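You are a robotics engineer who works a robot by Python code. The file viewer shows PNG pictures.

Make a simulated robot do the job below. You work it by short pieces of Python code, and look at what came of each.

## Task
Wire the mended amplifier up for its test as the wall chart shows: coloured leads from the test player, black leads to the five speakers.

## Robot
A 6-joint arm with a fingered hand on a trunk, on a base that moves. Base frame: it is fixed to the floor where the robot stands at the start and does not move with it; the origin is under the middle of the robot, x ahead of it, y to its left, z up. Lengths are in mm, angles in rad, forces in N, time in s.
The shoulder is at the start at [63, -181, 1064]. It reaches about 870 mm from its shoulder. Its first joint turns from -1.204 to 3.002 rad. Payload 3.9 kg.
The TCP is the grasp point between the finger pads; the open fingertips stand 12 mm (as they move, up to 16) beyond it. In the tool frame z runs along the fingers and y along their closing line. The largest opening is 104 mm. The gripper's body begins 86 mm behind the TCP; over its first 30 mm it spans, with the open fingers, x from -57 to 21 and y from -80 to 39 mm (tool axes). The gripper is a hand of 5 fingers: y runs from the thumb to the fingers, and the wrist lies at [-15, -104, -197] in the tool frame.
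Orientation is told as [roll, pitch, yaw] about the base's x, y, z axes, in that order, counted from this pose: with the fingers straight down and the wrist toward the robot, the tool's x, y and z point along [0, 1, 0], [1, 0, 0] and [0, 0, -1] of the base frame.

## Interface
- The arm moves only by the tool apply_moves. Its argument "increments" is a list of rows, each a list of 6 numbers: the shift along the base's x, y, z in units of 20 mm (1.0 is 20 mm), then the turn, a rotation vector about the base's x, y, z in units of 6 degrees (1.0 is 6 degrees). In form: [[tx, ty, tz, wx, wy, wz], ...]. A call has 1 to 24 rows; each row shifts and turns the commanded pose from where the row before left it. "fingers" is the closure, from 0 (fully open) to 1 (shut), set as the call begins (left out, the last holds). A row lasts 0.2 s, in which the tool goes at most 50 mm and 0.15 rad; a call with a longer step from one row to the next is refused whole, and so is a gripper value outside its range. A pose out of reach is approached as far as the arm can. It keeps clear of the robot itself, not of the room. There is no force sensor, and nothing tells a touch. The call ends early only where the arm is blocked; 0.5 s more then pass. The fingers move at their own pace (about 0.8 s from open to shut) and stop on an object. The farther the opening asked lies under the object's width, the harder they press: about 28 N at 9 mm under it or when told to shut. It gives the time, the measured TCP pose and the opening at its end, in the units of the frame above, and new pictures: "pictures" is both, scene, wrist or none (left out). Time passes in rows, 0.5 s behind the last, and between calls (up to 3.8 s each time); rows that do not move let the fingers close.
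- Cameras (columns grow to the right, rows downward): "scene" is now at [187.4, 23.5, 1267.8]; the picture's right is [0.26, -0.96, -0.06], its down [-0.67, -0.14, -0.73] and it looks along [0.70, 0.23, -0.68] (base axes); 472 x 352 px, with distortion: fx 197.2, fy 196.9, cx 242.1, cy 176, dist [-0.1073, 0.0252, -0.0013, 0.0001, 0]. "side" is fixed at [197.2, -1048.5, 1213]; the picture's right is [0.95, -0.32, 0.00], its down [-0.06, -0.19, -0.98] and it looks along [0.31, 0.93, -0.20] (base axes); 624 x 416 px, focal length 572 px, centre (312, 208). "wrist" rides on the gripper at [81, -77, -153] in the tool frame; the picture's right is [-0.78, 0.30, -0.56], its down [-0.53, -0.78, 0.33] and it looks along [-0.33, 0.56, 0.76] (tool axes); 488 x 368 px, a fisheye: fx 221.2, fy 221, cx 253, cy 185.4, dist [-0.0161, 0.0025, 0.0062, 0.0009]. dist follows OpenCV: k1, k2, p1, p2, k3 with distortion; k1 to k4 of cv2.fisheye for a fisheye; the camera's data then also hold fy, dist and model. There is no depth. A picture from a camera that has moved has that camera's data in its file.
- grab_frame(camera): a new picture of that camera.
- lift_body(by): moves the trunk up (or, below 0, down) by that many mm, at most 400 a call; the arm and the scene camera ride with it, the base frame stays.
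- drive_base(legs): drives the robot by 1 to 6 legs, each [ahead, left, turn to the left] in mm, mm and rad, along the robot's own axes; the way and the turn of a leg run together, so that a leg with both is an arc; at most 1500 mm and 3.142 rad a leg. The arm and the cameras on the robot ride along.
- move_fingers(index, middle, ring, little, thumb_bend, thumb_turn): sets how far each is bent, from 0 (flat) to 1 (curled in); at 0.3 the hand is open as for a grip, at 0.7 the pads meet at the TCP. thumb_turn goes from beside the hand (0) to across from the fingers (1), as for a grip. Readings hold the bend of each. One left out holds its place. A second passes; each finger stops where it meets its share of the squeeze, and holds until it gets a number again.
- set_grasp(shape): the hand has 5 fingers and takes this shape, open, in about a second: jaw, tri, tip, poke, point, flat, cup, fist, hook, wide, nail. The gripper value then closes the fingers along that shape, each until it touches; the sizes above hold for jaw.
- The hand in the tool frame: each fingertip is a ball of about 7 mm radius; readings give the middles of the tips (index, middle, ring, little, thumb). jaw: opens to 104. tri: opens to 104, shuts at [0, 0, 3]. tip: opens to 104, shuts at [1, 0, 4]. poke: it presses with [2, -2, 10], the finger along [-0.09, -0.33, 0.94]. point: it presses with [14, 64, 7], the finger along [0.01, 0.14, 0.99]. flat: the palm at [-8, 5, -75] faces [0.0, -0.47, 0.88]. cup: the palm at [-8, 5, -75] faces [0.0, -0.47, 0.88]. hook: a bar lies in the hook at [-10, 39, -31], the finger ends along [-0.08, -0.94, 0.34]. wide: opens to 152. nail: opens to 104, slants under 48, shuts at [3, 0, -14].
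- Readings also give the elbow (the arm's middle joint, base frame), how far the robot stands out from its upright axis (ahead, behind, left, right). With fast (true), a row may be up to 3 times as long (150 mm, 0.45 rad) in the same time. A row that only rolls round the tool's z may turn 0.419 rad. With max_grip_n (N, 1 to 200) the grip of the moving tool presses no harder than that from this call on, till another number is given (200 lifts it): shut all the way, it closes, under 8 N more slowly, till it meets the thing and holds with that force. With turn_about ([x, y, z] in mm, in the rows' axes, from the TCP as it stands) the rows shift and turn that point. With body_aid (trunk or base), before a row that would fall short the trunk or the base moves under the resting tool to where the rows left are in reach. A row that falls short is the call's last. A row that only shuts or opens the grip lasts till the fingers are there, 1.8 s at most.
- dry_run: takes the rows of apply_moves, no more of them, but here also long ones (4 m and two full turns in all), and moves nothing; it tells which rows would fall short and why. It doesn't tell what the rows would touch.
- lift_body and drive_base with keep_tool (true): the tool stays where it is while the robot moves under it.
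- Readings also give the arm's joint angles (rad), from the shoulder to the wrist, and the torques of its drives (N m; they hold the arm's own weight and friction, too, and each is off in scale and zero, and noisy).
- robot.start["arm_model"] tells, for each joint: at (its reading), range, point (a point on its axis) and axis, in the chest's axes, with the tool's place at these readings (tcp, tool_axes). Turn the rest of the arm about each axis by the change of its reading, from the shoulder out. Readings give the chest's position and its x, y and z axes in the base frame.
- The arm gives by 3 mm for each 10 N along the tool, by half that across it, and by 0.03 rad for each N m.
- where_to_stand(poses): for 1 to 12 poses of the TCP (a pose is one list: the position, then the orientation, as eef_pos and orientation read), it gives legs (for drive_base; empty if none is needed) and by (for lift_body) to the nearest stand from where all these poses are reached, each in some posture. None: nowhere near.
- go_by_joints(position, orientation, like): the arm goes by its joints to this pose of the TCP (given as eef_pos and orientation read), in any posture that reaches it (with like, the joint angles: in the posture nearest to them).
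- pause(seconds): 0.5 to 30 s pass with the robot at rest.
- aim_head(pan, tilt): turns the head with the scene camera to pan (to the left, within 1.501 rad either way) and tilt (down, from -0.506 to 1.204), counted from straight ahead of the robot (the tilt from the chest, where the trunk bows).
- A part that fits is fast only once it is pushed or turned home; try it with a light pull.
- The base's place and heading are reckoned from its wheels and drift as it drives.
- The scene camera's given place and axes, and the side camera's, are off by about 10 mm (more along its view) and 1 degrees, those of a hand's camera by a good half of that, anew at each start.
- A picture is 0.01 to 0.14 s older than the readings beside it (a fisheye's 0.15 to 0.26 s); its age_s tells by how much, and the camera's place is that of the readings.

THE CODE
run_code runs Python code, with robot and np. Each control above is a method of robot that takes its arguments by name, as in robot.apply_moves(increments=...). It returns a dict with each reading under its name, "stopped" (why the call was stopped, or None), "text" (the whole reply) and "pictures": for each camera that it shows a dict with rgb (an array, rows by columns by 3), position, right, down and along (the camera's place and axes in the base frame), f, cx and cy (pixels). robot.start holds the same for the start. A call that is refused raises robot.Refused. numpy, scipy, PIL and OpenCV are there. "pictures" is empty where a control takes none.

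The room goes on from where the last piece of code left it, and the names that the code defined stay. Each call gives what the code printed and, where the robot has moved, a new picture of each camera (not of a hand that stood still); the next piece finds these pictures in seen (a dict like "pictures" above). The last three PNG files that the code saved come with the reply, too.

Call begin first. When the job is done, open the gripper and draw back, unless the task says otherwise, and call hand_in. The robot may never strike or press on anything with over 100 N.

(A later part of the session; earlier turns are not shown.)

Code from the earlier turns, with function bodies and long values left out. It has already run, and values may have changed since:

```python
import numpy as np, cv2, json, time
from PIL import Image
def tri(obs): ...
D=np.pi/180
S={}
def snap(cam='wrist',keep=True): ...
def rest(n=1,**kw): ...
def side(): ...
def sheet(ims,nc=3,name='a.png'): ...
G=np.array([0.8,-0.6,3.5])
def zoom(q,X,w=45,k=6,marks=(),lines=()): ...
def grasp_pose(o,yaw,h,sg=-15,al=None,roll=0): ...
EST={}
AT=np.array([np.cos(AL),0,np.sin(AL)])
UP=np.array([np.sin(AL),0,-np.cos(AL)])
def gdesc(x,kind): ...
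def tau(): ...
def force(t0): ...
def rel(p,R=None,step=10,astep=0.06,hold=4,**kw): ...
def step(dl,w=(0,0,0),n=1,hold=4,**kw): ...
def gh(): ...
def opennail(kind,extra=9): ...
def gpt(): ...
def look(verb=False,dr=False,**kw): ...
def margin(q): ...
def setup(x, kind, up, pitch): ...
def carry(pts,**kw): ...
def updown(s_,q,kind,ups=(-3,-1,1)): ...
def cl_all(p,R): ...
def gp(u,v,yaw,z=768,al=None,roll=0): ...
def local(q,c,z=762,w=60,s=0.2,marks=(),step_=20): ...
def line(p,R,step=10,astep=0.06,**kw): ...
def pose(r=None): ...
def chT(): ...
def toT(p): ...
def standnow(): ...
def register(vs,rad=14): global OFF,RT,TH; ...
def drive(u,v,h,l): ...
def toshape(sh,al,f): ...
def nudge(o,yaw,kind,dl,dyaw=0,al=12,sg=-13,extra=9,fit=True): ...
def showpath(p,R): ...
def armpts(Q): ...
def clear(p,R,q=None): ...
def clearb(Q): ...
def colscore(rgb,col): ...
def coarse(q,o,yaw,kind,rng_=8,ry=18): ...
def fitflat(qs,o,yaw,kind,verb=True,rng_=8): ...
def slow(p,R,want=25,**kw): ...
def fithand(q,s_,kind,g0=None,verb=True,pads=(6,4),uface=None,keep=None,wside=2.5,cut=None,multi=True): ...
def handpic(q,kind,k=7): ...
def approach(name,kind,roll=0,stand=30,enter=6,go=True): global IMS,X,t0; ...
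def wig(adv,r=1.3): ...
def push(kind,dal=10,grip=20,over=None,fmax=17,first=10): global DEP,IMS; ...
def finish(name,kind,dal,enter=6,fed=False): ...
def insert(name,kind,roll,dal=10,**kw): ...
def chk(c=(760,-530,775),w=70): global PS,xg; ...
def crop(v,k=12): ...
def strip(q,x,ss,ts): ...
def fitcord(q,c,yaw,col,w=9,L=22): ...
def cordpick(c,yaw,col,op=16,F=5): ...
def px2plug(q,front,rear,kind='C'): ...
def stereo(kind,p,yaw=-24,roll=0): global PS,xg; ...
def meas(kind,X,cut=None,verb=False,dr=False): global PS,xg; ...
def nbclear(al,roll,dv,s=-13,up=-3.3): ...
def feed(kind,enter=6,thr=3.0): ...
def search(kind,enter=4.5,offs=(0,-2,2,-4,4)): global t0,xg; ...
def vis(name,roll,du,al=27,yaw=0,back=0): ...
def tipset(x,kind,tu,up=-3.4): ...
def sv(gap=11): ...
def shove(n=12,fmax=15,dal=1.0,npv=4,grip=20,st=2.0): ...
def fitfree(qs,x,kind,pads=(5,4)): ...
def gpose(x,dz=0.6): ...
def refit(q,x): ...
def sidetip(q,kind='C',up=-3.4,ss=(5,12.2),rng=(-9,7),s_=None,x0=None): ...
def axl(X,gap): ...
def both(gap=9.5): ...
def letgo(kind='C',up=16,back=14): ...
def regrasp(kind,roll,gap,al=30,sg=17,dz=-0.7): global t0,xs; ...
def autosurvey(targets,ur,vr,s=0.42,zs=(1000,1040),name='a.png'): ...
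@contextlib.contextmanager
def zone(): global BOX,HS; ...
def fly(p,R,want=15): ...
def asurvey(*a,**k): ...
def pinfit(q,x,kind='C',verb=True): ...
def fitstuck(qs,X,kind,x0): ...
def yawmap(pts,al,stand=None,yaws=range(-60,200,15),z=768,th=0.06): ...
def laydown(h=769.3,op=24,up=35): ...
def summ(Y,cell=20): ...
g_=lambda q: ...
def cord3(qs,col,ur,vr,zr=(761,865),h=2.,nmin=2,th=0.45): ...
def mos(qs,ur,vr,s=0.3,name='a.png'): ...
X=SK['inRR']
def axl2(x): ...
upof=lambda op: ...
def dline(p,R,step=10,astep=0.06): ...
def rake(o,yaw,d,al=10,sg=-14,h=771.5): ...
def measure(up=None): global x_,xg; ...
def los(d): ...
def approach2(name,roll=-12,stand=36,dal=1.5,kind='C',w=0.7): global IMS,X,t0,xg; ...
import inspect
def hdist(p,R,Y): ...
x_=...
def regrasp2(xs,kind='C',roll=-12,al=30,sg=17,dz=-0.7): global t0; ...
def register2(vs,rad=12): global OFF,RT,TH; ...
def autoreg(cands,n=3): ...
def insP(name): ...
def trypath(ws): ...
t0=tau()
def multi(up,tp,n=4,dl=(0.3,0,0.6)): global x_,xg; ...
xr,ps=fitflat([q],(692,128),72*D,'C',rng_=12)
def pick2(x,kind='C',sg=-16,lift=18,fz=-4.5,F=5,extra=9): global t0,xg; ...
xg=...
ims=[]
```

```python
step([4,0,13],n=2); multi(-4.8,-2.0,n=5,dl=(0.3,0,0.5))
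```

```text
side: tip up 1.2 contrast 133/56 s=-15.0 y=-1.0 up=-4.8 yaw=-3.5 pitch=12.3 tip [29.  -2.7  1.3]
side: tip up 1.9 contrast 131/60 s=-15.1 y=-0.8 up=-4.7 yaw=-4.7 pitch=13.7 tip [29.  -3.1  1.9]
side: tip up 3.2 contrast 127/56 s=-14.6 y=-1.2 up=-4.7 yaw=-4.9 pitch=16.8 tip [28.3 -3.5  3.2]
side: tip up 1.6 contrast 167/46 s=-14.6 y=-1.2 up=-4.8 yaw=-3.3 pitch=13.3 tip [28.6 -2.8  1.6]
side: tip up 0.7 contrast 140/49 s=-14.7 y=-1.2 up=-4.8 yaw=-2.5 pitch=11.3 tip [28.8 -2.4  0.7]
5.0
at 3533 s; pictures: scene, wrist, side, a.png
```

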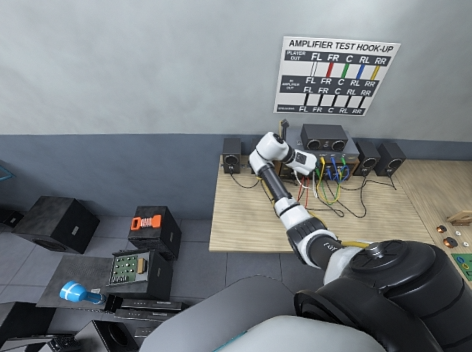

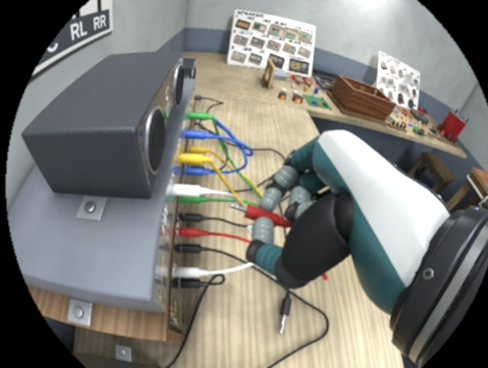

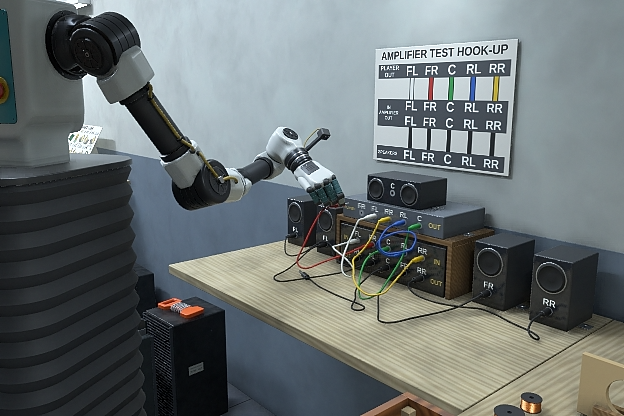

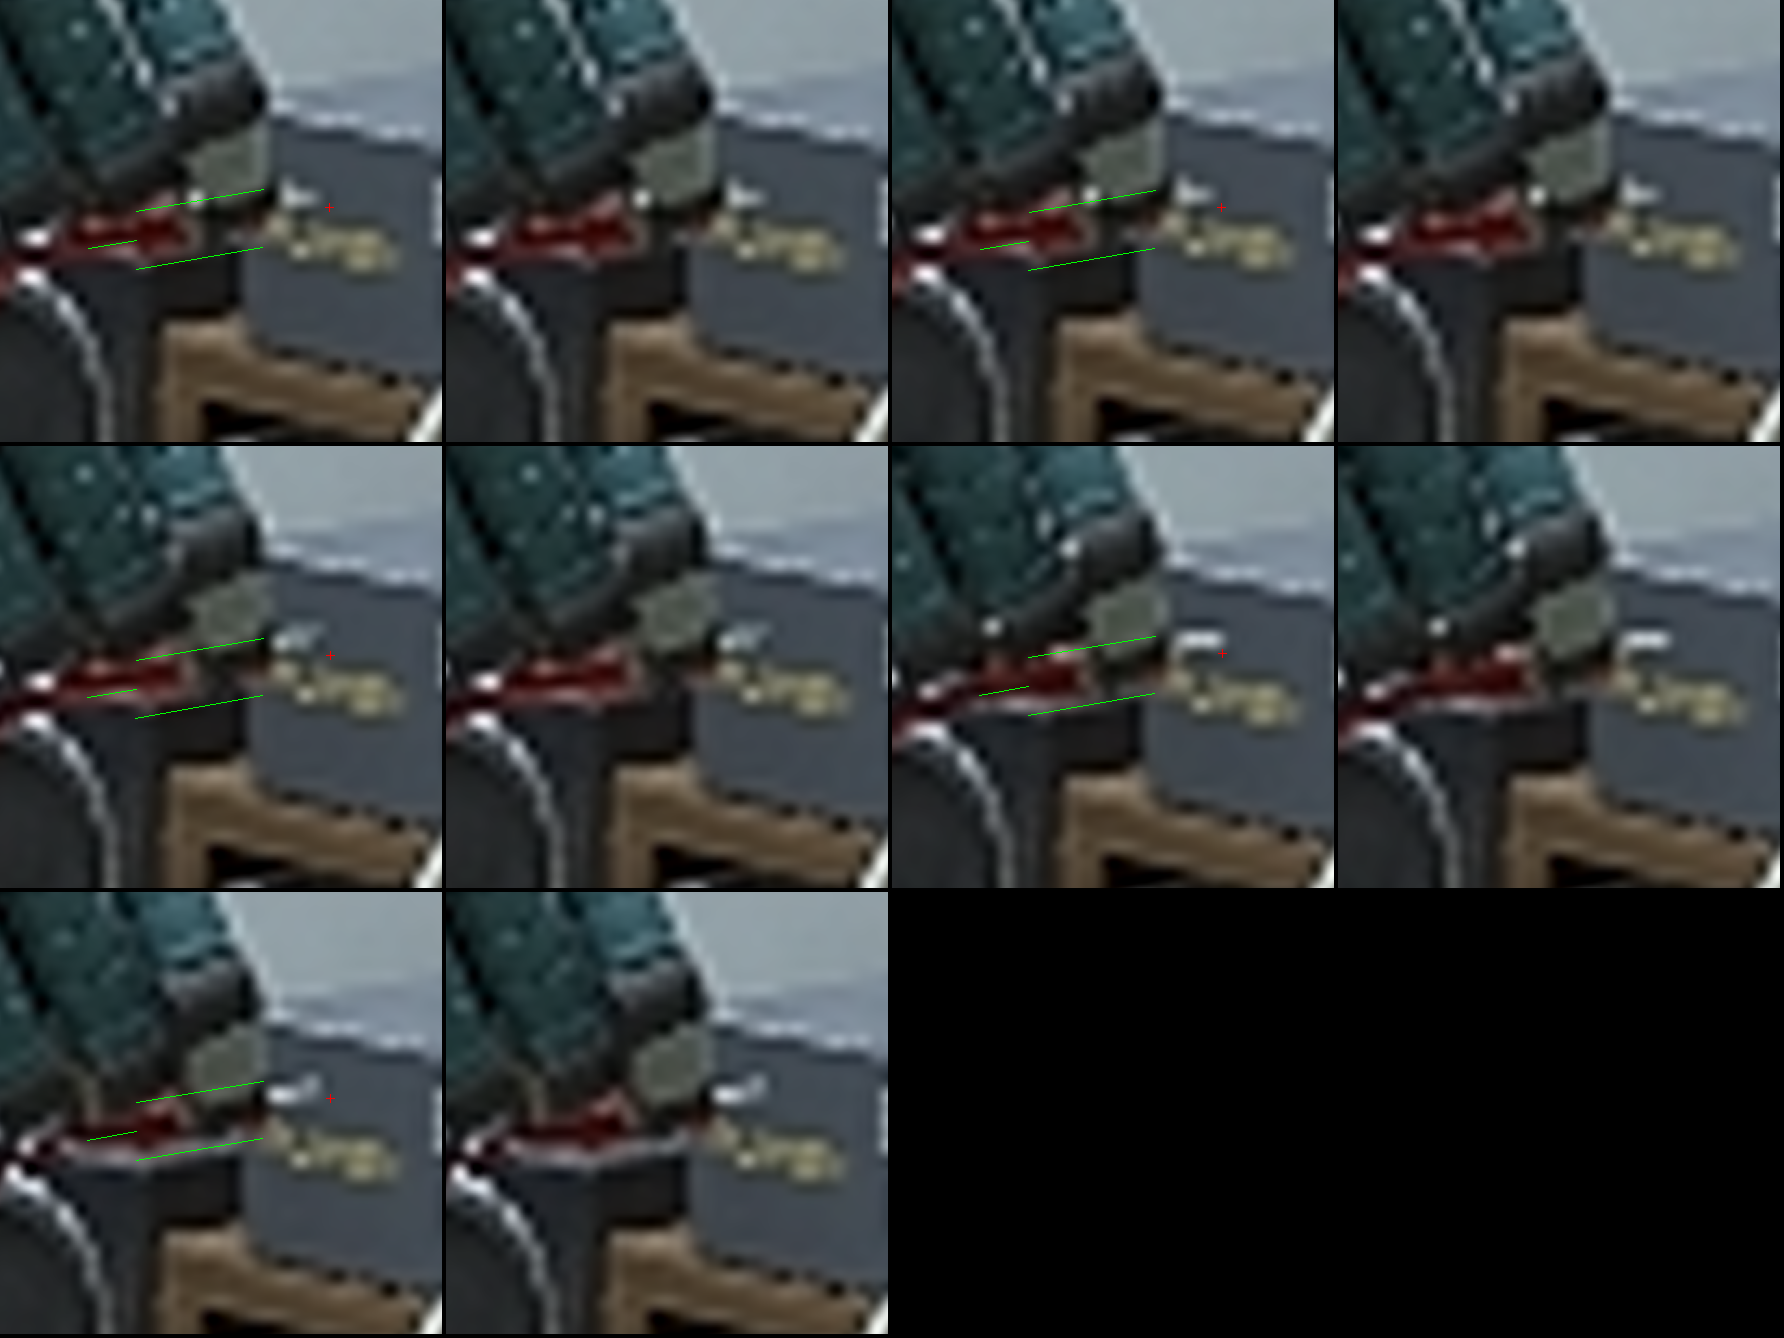

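```python
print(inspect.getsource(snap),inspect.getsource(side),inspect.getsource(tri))
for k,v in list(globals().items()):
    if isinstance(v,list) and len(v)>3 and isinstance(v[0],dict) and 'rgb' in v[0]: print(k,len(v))
q=look(); print(len(q['det']),q['dx'])
```

```text
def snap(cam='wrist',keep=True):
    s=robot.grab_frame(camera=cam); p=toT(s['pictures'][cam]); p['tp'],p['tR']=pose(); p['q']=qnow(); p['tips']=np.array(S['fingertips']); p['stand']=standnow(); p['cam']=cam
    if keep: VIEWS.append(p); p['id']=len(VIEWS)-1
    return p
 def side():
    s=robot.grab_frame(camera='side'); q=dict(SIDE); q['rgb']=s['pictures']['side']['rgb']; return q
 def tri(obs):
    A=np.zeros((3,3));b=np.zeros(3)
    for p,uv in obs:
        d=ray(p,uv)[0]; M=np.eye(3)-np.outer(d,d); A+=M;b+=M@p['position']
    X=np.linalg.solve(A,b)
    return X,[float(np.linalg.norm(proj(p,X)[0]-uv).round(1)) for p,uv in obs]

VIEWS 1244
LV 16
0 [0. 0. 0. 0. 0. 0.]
at 3533 s; pictures: none, as the robot has not moved
```

```python
line(*gp(655,-68,-20,925,27,-10)); measure(); print([d[0] for d in EST['q']['det']]); Image.open('a.png').save('b.png')
multi(-4.8,-2.0,n=4,dl=(0.3,0,0.55)); print([d[0] for d in EST['q']['det']],(EST['p']-pose()[0]).round(1))
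```

```text
loc vs reading [-0.4  0.  -0.3] 2 5.0 -5.6
pin s=-15.5 y=-0.4 up=-5.6 yaw=1.5 pitch=2.0 tip [29.3  0.4 -4.6] body off 0.04 w 11.0
side: tip up 1.1 contrast 175/14 s=-14.6 y=-0.4 up=-5.5 yaw=-4.3 pitch=13.8 tip [28.8 -2.5  1.1]
['plFR', 'sC']
side: tip up 0.9 contrast 173/13 s=-14.9 y=-0.8 up=-4.8 yaw=-3.3 pitch=11.6 tip [28.9 -2.4  0.9]
side: tip up 1.0 contrast 169/13 s=-14.9 y=-0.9 up=-4.8 yaw=-3.3 pitch=12.0 tip [28.8 -2.5  1.1]
side: tip up 1.1 contrast 202/14 s=-14.9 y=-0.9 up=-4.8 yaw=-3.2 pitch=12.0 tip [28.9 -2.5  1.1]
side: tip up 0.8 contrast 195/13 s=-14.9 y=-1.0 up=-4.8 yaw=-2.6 pitch=11.4 tip [29.  -2.3  0.8]
5.0
['plFR', 'sC'] [-1.4  0.2 -0.5]
at 3540 s; pictures: scene, wrist, side, b.png, a.png
```

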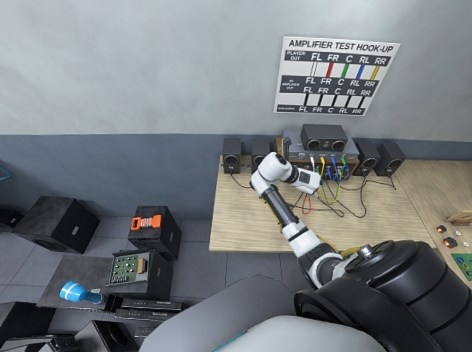

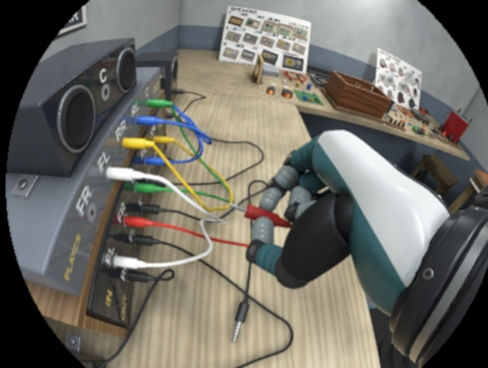

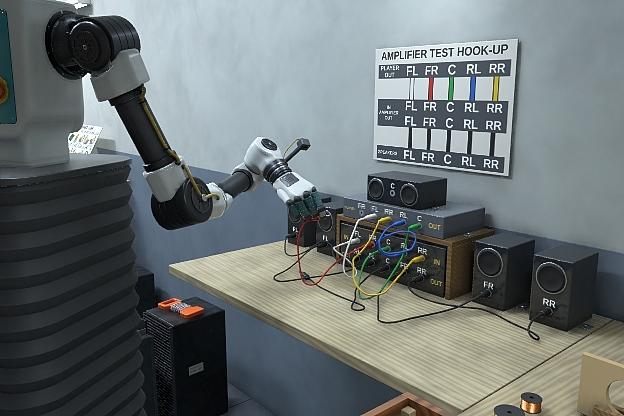

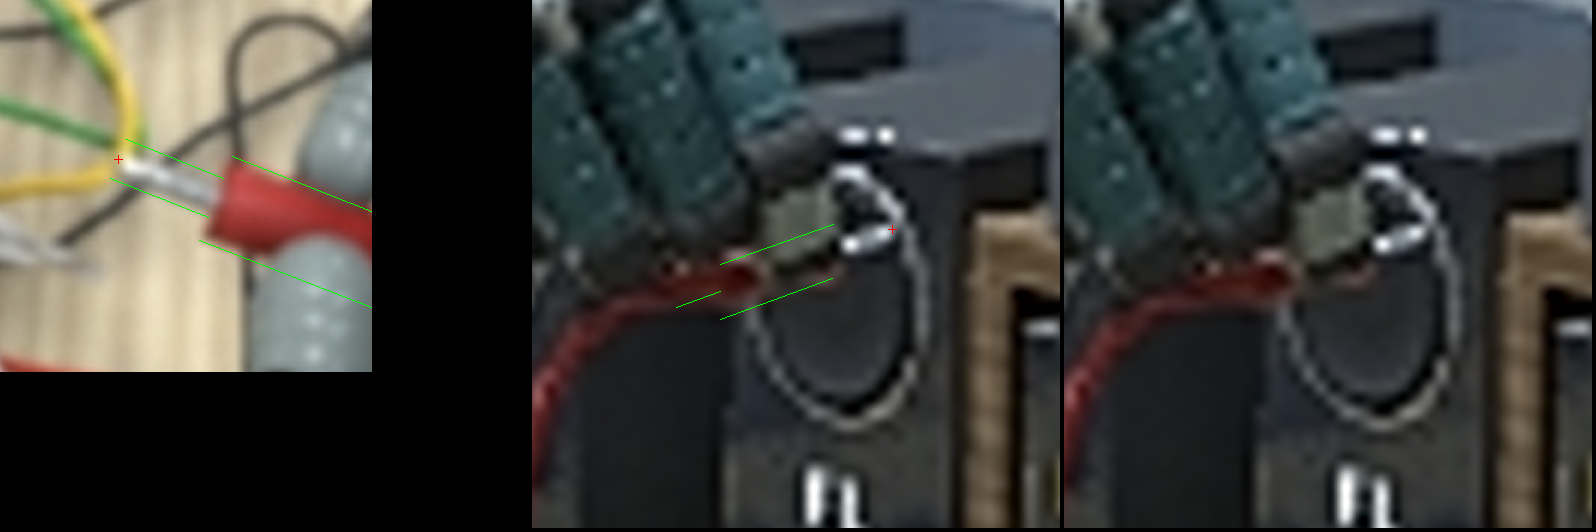

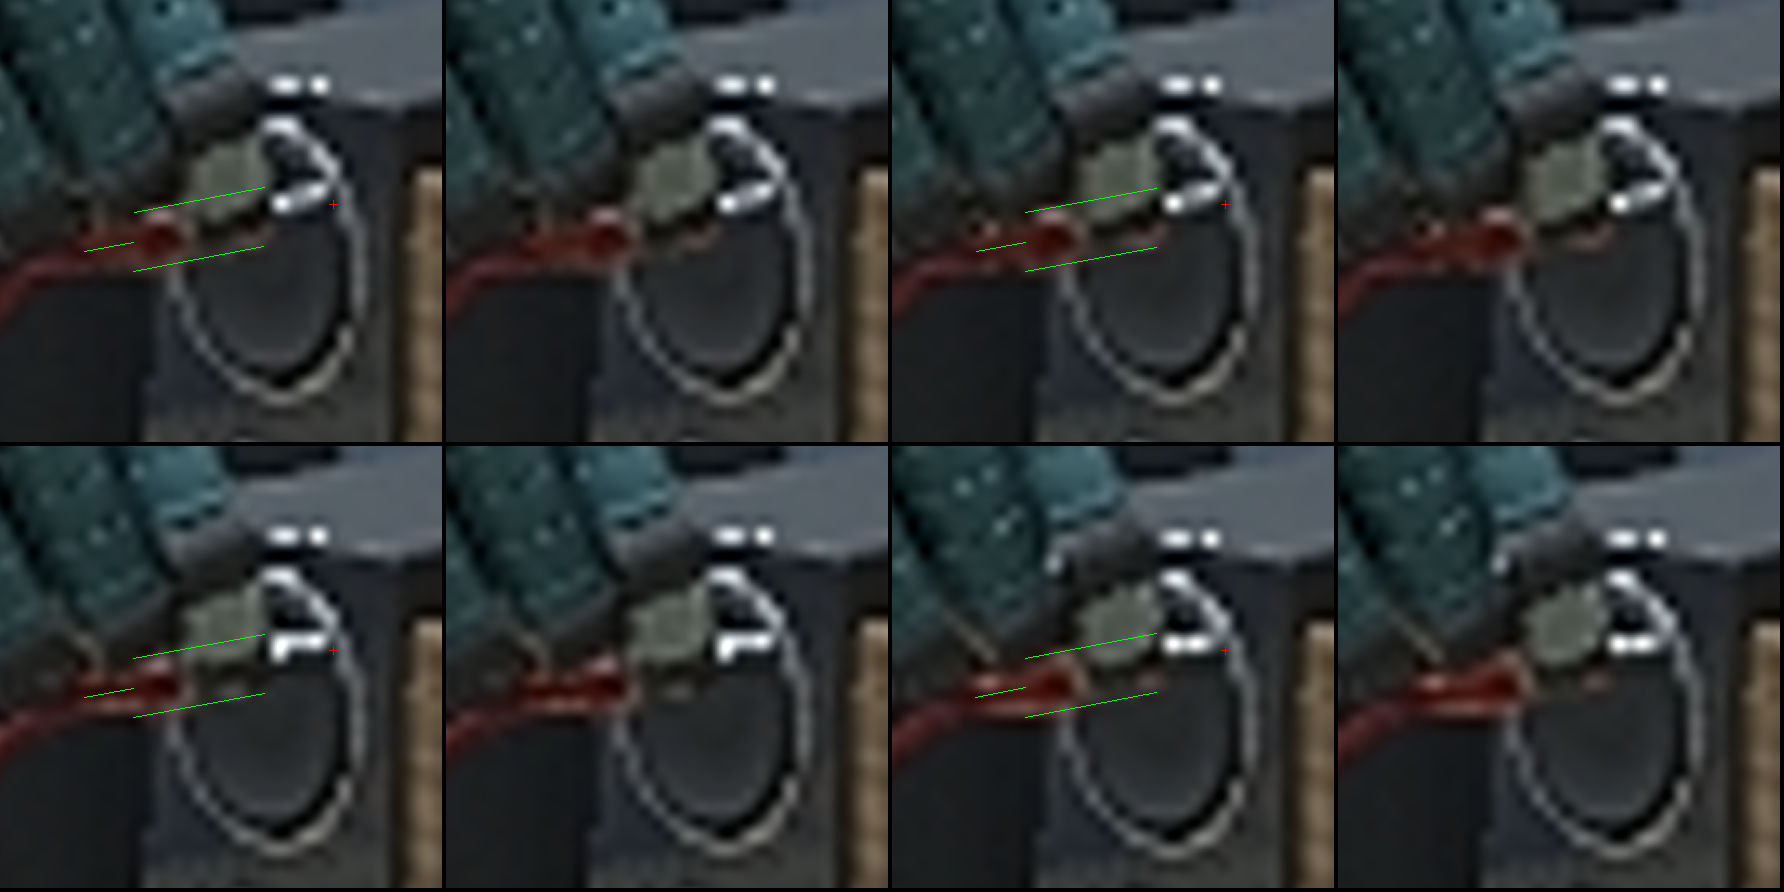

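```python
xg=tipset(x_,'C',0.5,-4.0); print(gdesc(xg,'C'))
approach2('plFR',roll=-12,dal=2,stand=58)
```

```text
s=-15.1 y=-1.4 up=-4.0 yaw=-1.5 pitch=9.2 tip [29.  -2.1  0.5]
clearance at 6 mm [106.  21.  13.]
pin s=-14.7 y=-2.2 up=-4.0 yaw=1.3 pitch=9.2 tip [28.8 -1.6  0.5] body off -0.17 w 11.9
cz 0.4 1 [-57.91   0.34   0.45] [ 1.   -0.05  0.05]
cz 0.3 2 True [-52.01   0.66  -0.05] [1.   0.04 0.02]
  moved in hand? [ 0.9 -0.2  0.3]
[-10.07   0.19  -0.02] 0
[-4.  0.  0.] 0
cz 0.3 5.1
at 3546 s; pictures: scene, wrist, side, a.png
```

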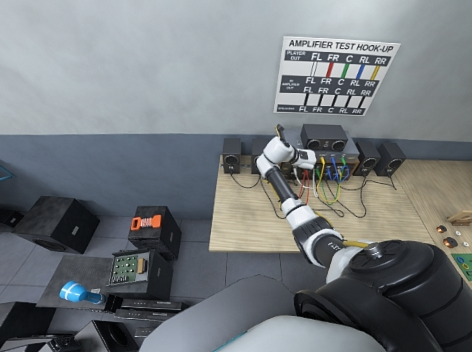

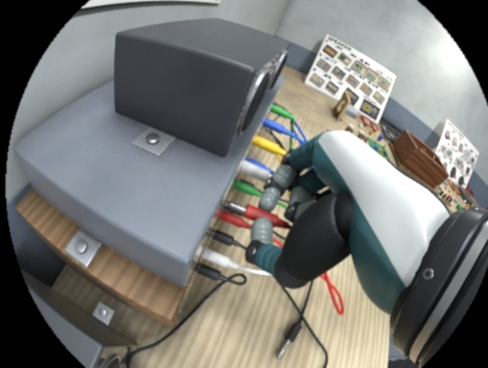

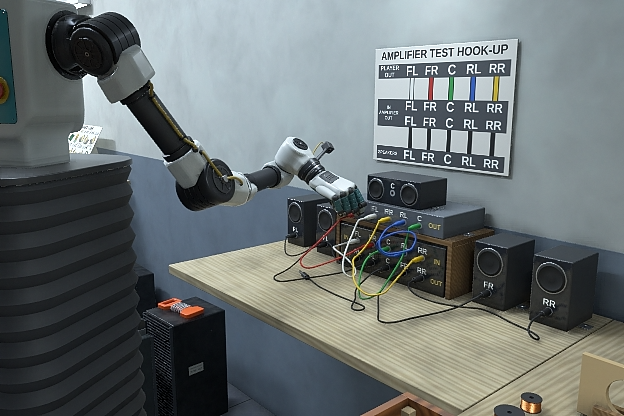

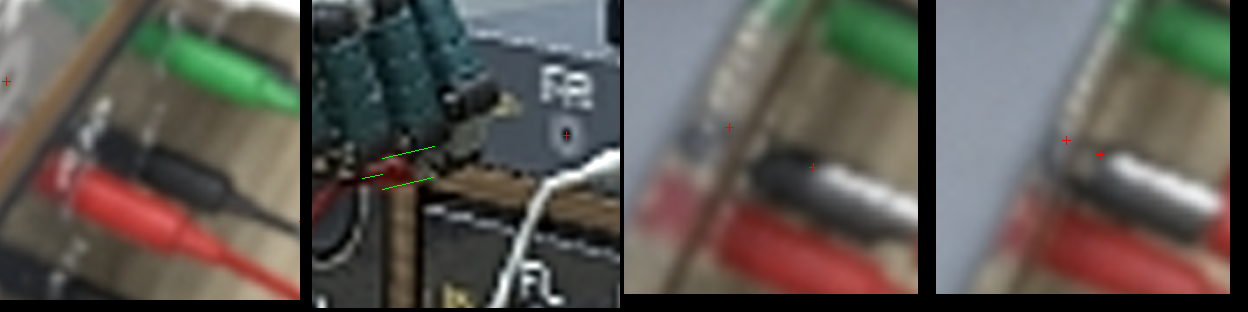

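```python
ok=feed('C',5.5,thr=2.4); both(); print(ok,S['opening'])
```

```text
feed -0.5:[-0.5  1.3  0.7] 1.1:[ 0.4 -0.2  0.2] 2.7:[ 1.  -0.2 -0. ] 4.3:[1.4 1.  0.5] 5.9:[3.1 0.2 0.9]
False 5.2
at 3551 s; pictures: scene, wrist, side, a.png, b.png
```

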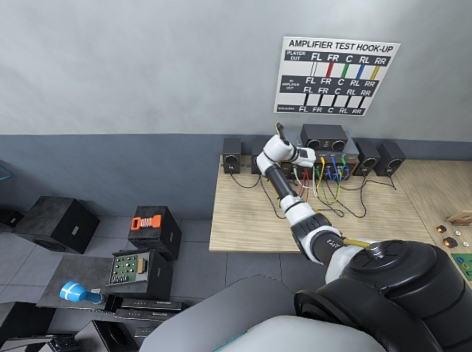

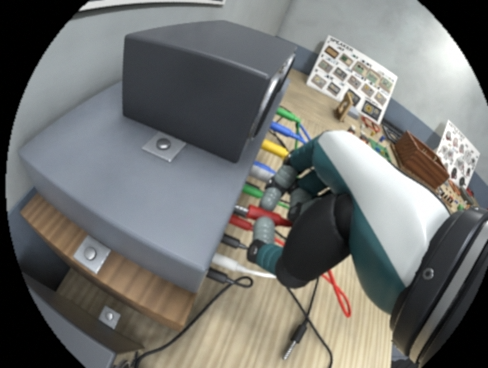

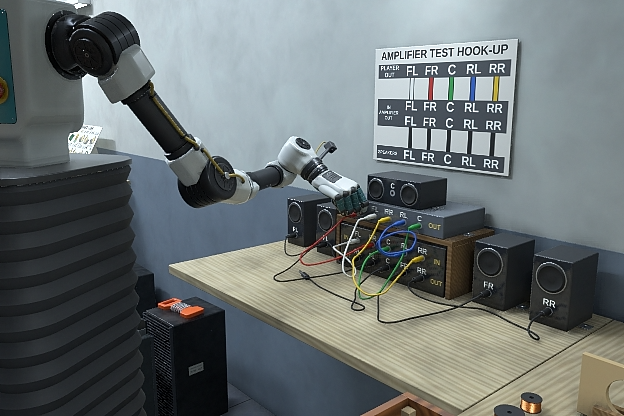

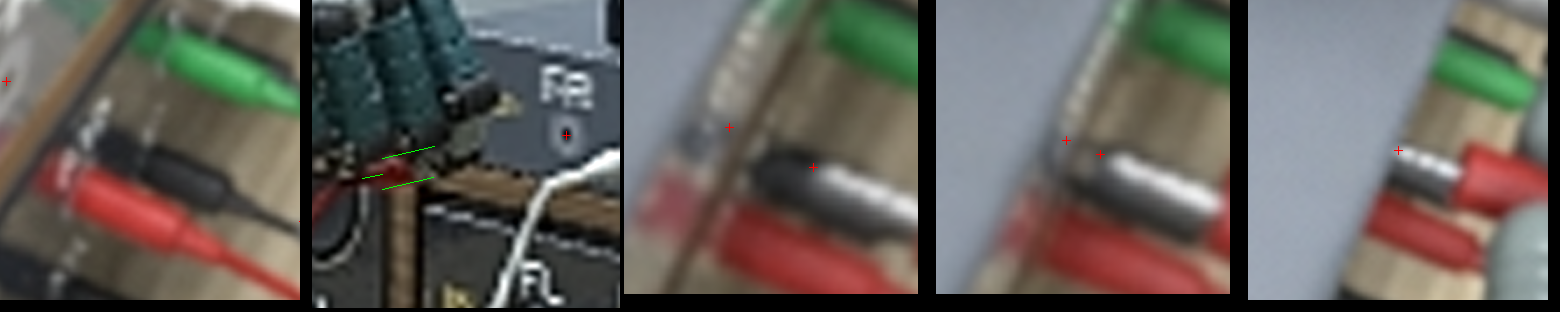

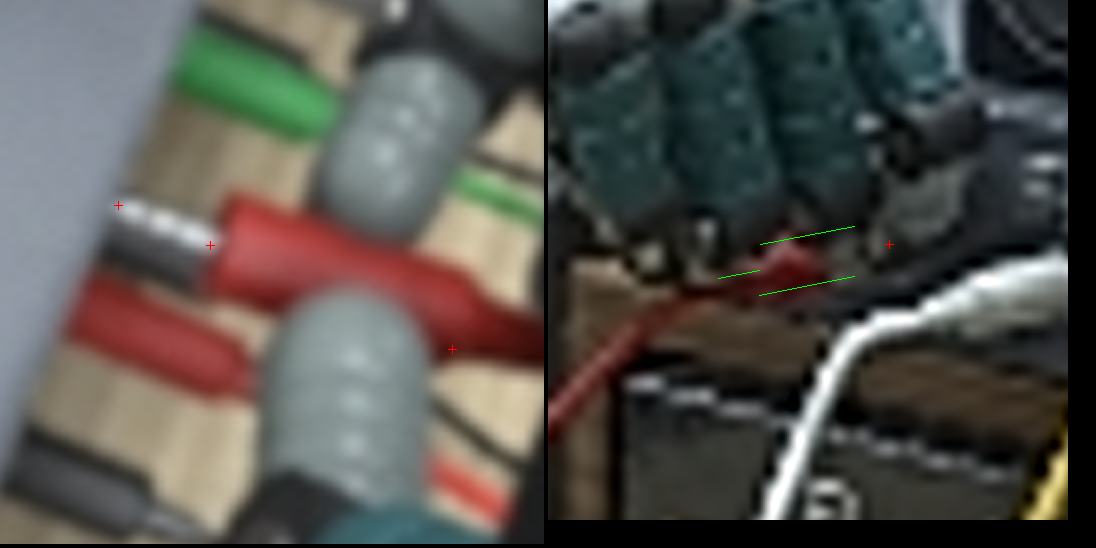

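```python
step([0,0,0.8],hold=2); step([2.0,0,0],hold=3); print(force(t0).round(1),S['opening']); both()
```

```text
[ 5.2 -0.1  0.7] 5.2
at 3553 s; pictures: scene, wrist, side, b.png
```

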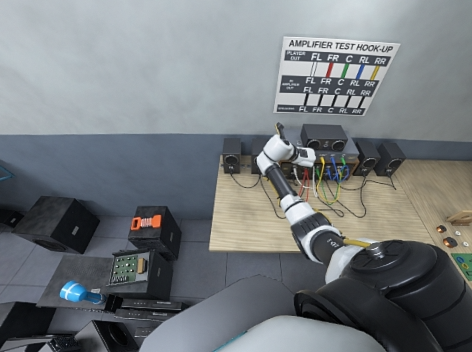

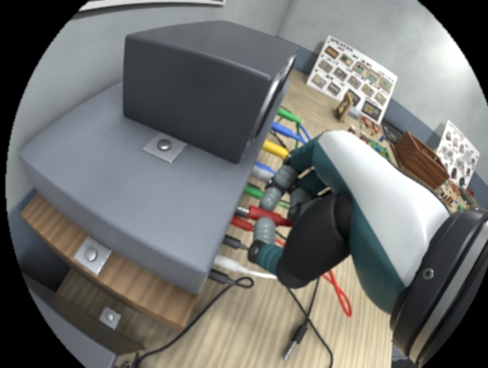

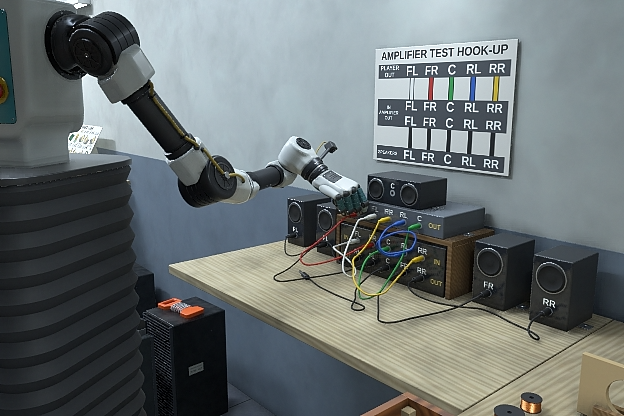

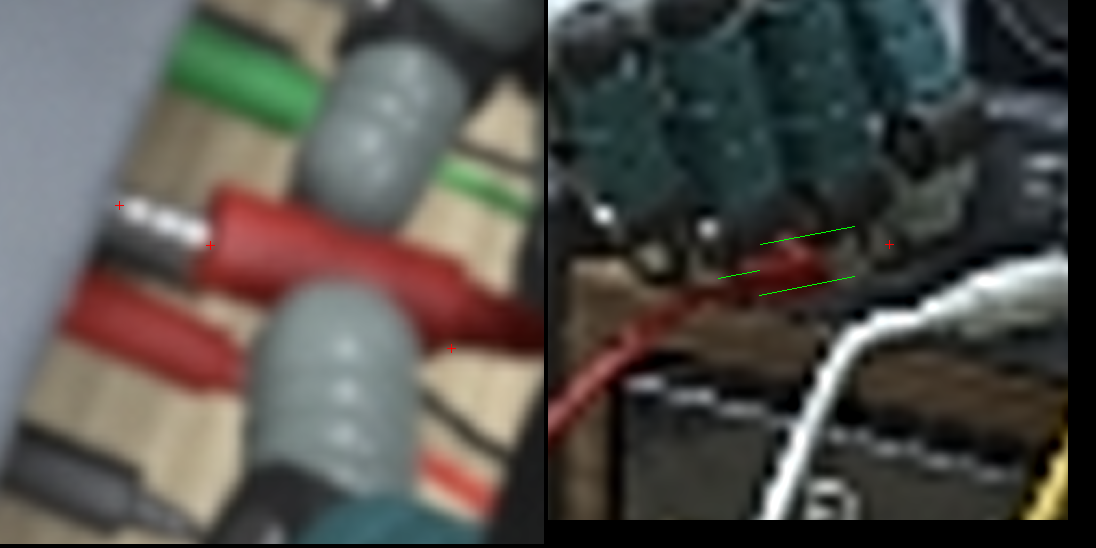

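```python
letgo(); ok=regrasp('C',-12,9.3); print(ok)
```

```text
gap 10.5 yaw -0.1 pitch 4.1 [-0.09  0.21] 1.6901410114172062
gap 9.7 yaw 5.5 pitch 11.3 [-0.16  0.05] 1.6350222132882712
check 1
False
at 3561 s; pictures: scene, wrist, side, a.png
```

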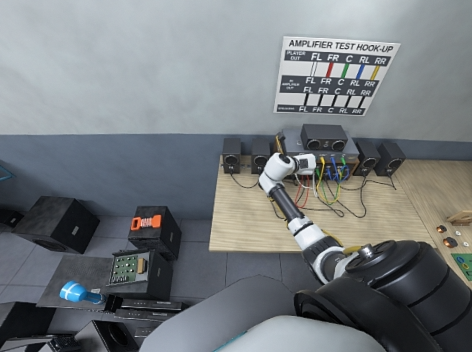

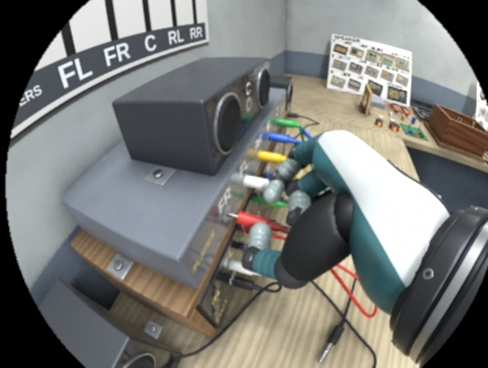

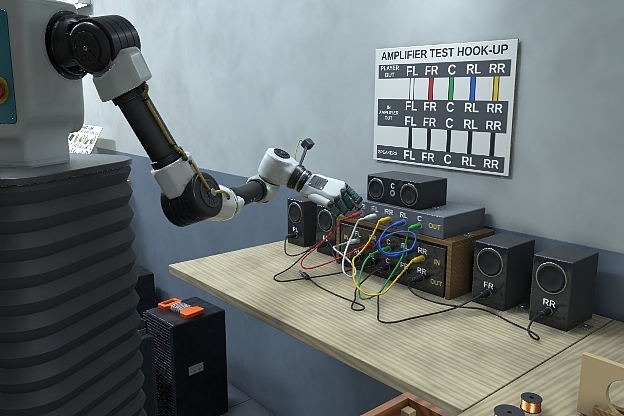

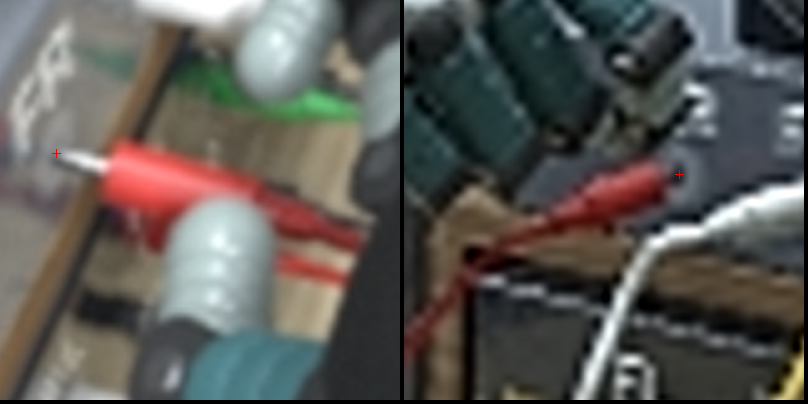

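```python
regrasp2([9.8,4.5*D,10*D,-0.1,0.05])
```

```text
1 [-0.35  0.94 -0.59]
[-0.54  0.22 -0.46]
held 4.9 [-0.8  2.6  1.9]
[-0.6  4.1  3.4] 5.7 [-27.45   0.1   -0.1 ]
at 3571 s; pictures: scene, wrist, side, a.png
```

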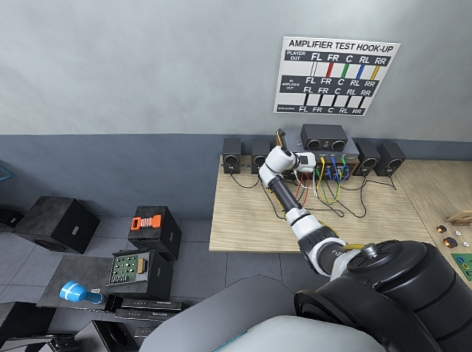

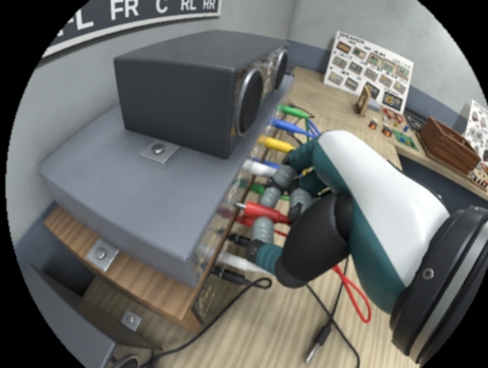

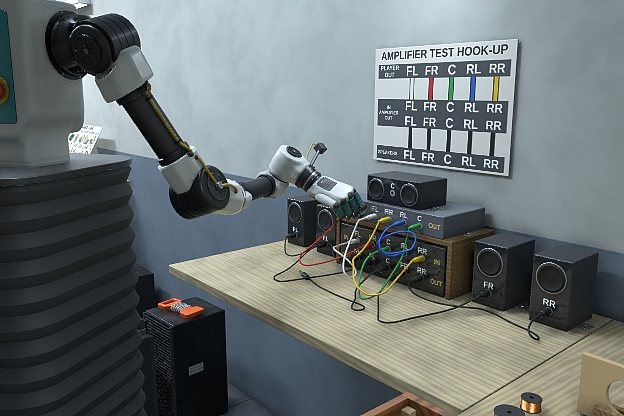

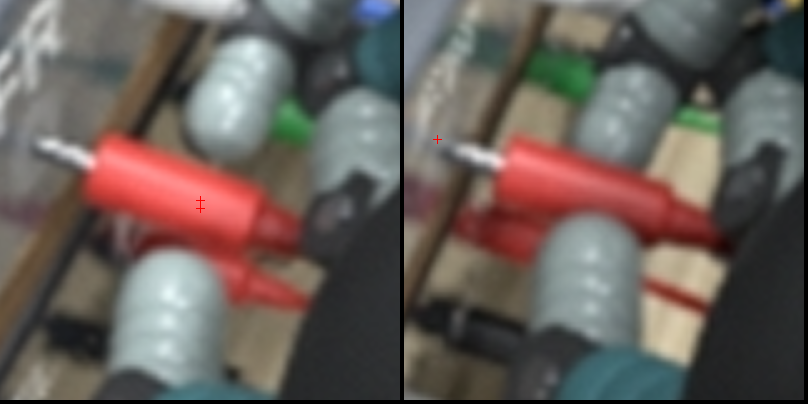

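```python
shove(n=11,fmax=13.0,dal=1.0,grip=17)
```

```text
-25:1.8 -23:2.0 -21:3.6 -19:4.5 -17:7.8 -15:10.4 -13:12.0 -11:13.9 [13.9  4.7  4.8] 6.0 [106.  15.   9.]
at 3579 s; pictures: scene, wrist, side, c.png
```

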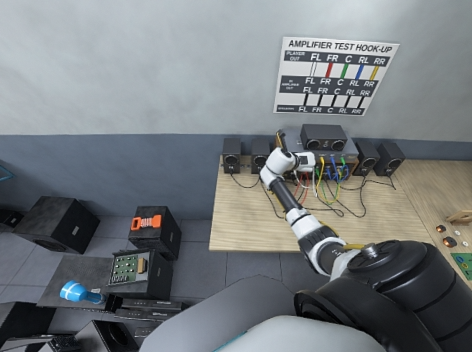

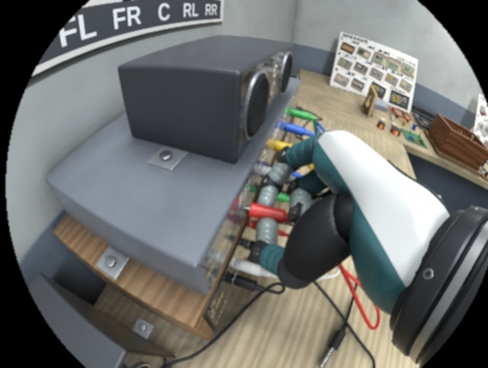

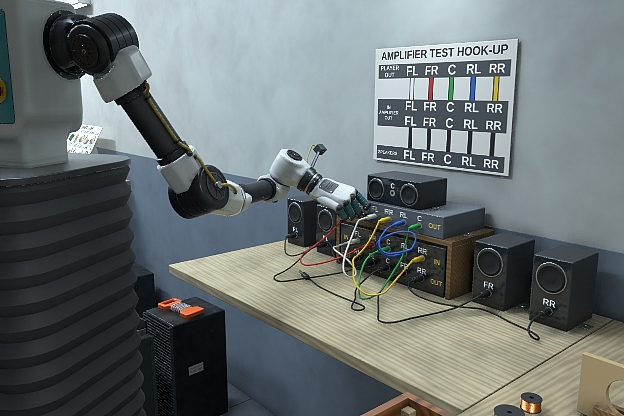

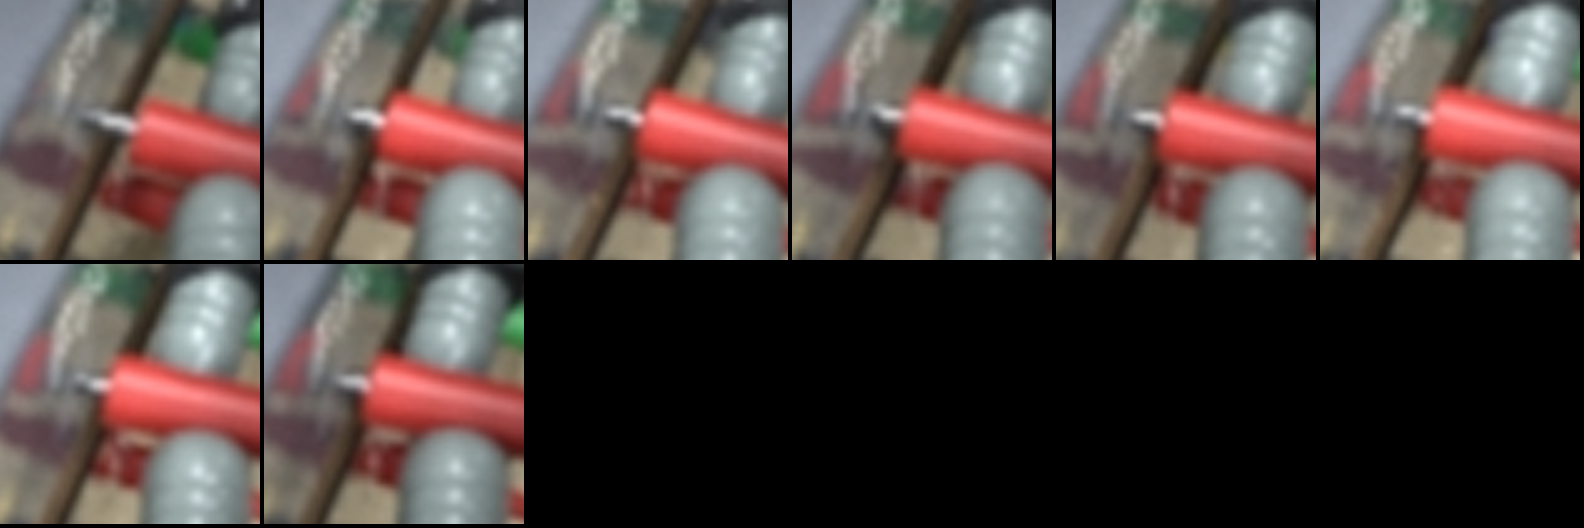

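```python
q=look(); print(len(q['det']),gpt()-X,force(t0).round(1))
sheet([zoom(q,X-[16,0,0],34,8,[X,X-[6,0,0],X-[31.6,0,0]]),zoom(side(),X-[22,0,0],20,13,[X],axl(X,6))],2,'b.png')
```

```text
1 [-17.27  -2.77  -2.06] [13.9  4.7  4.8]
at 3579 s; pictures: b.png
```

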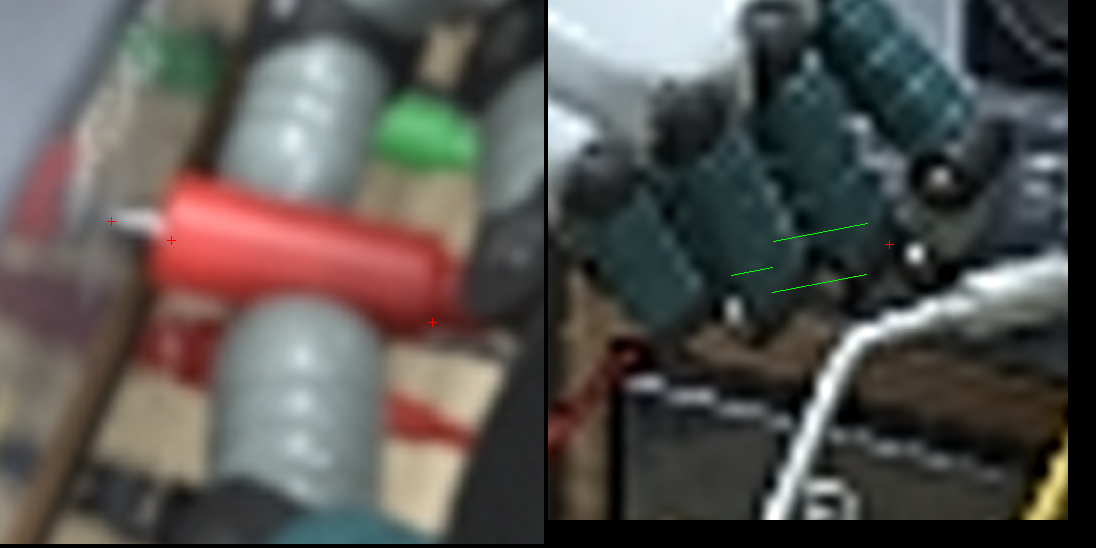

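```python
ims=[]
for k in range(3):
    step([0,1.2,0.6],hold=3); q=look(); print(len(q['det']),(gpt()-X).round(1),force(t0).round(1),S['opening']); ims.append(zoom(q,X-[16,0,0],34,6,[X,X-[6,0,0],X-[31.6,0,0]]))
sheet(ims,3,'b.png')
```

```text
1 [-17.3  -2.4  -1.6] [12.3  6.4  5.6] 6.0
1 [-16.8  -2.7  -1.8] [12.8  8.5  6.2] 6.0
1 [-17.2  -1.1  -0.9] [10.6 10.3  7.2] 5.4
at 3582 s; pictures: scene, wrist, side, b.png
```

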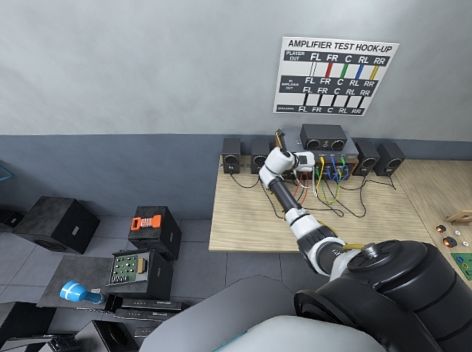

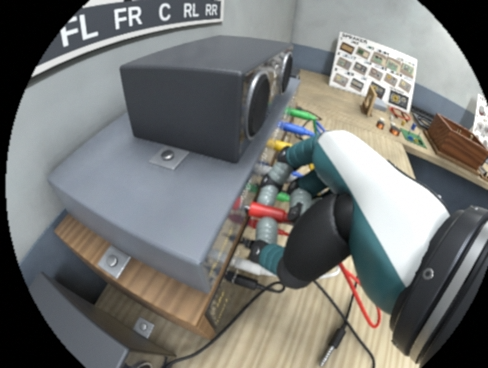

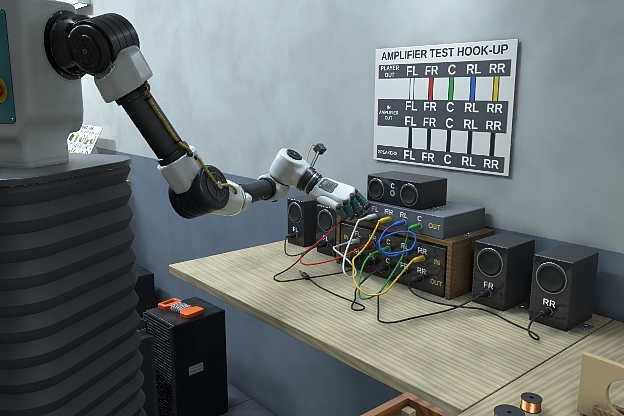

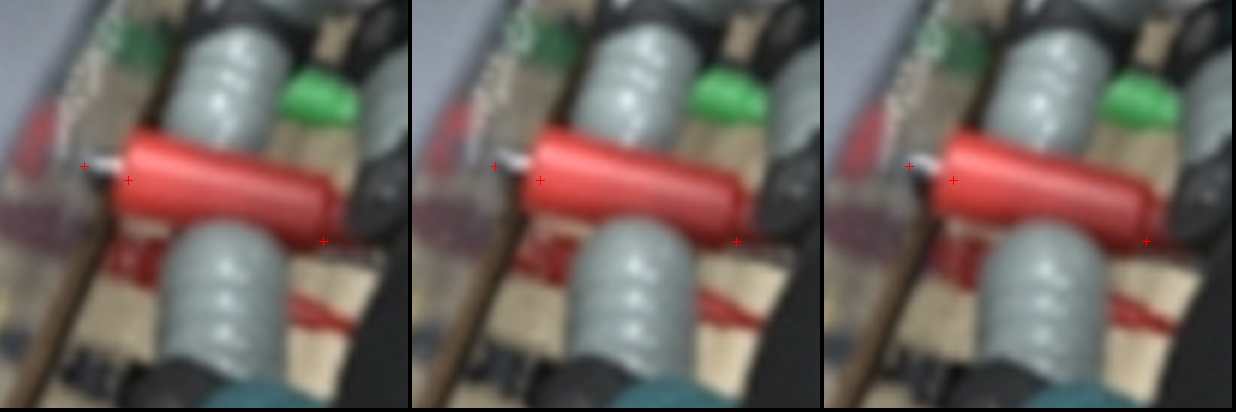

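```python
for k in range(4):
    step([-2.0,-0.9,-0.3],hold=3); F=force(t0); q=look(); print((gpt()-X).round(1),F.round(1),S['opening'])
    if F[0]<2: break
sheet([zoom(q,X-[16,0,0],34,8,[X,X-[6,0,0],X-[31.6,0,0]]),zoom(side(),X-[22,0,0],20,13,[X],axl(X,6))],2,'b.png')
```

```text
[-17.2  -1.2  -0.8] [9.3 7.9 6.4] 5.3
[-17.8  -1.7  -1.3] [6.4 6.1 4.9] 5.2
[-18.2  -1.4  -0.9] [2.8 6.3 5. ] 5.1
[-18.6  -1.6  -0.9] [0.7 4.9 4.9] 5.2
at 3585 s; pictures: scene, wrist, side, b.png
```

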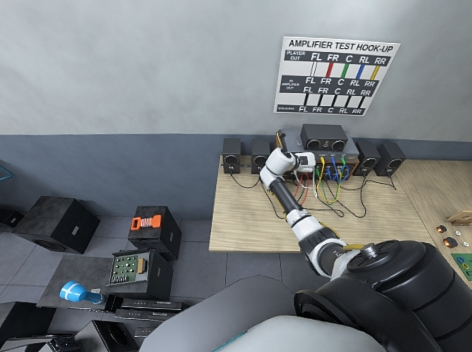

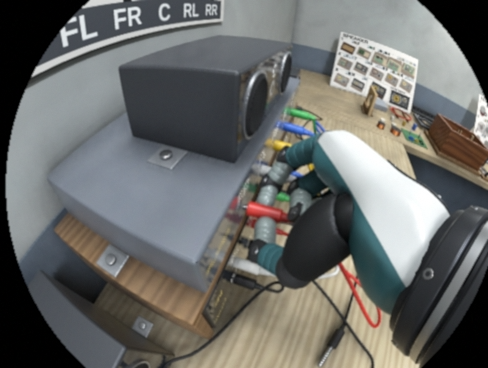

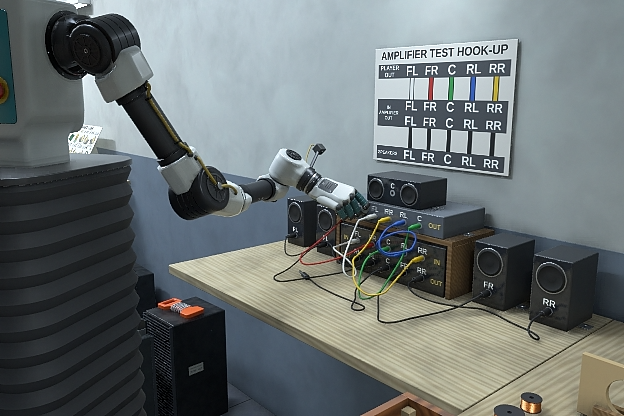

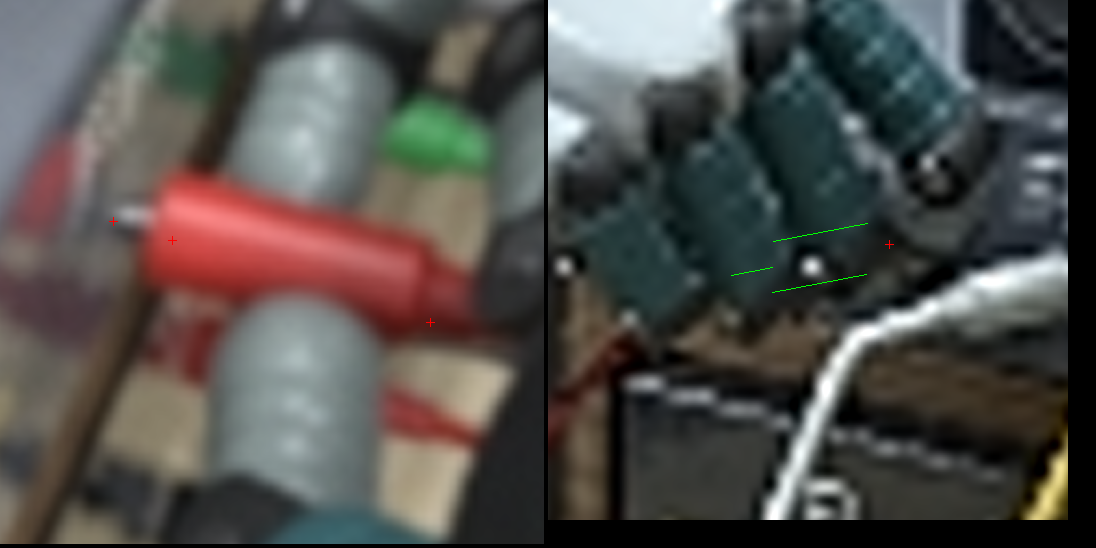

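```python
letgo(); ok=regrasp('C',-12,4.5,sg=17); print(ok)
```

```text
gap 4.2 yaw 3.2 pitch 7.4 [-0.06  0.  ] 1.687375410226421
gap 4.3 yaw 3.7 pitch 7.9 [-0.01  0.04] 1.7168948697407436
check 1
False
at 3592 s; pictures: scene, wrist, side, a.png
```

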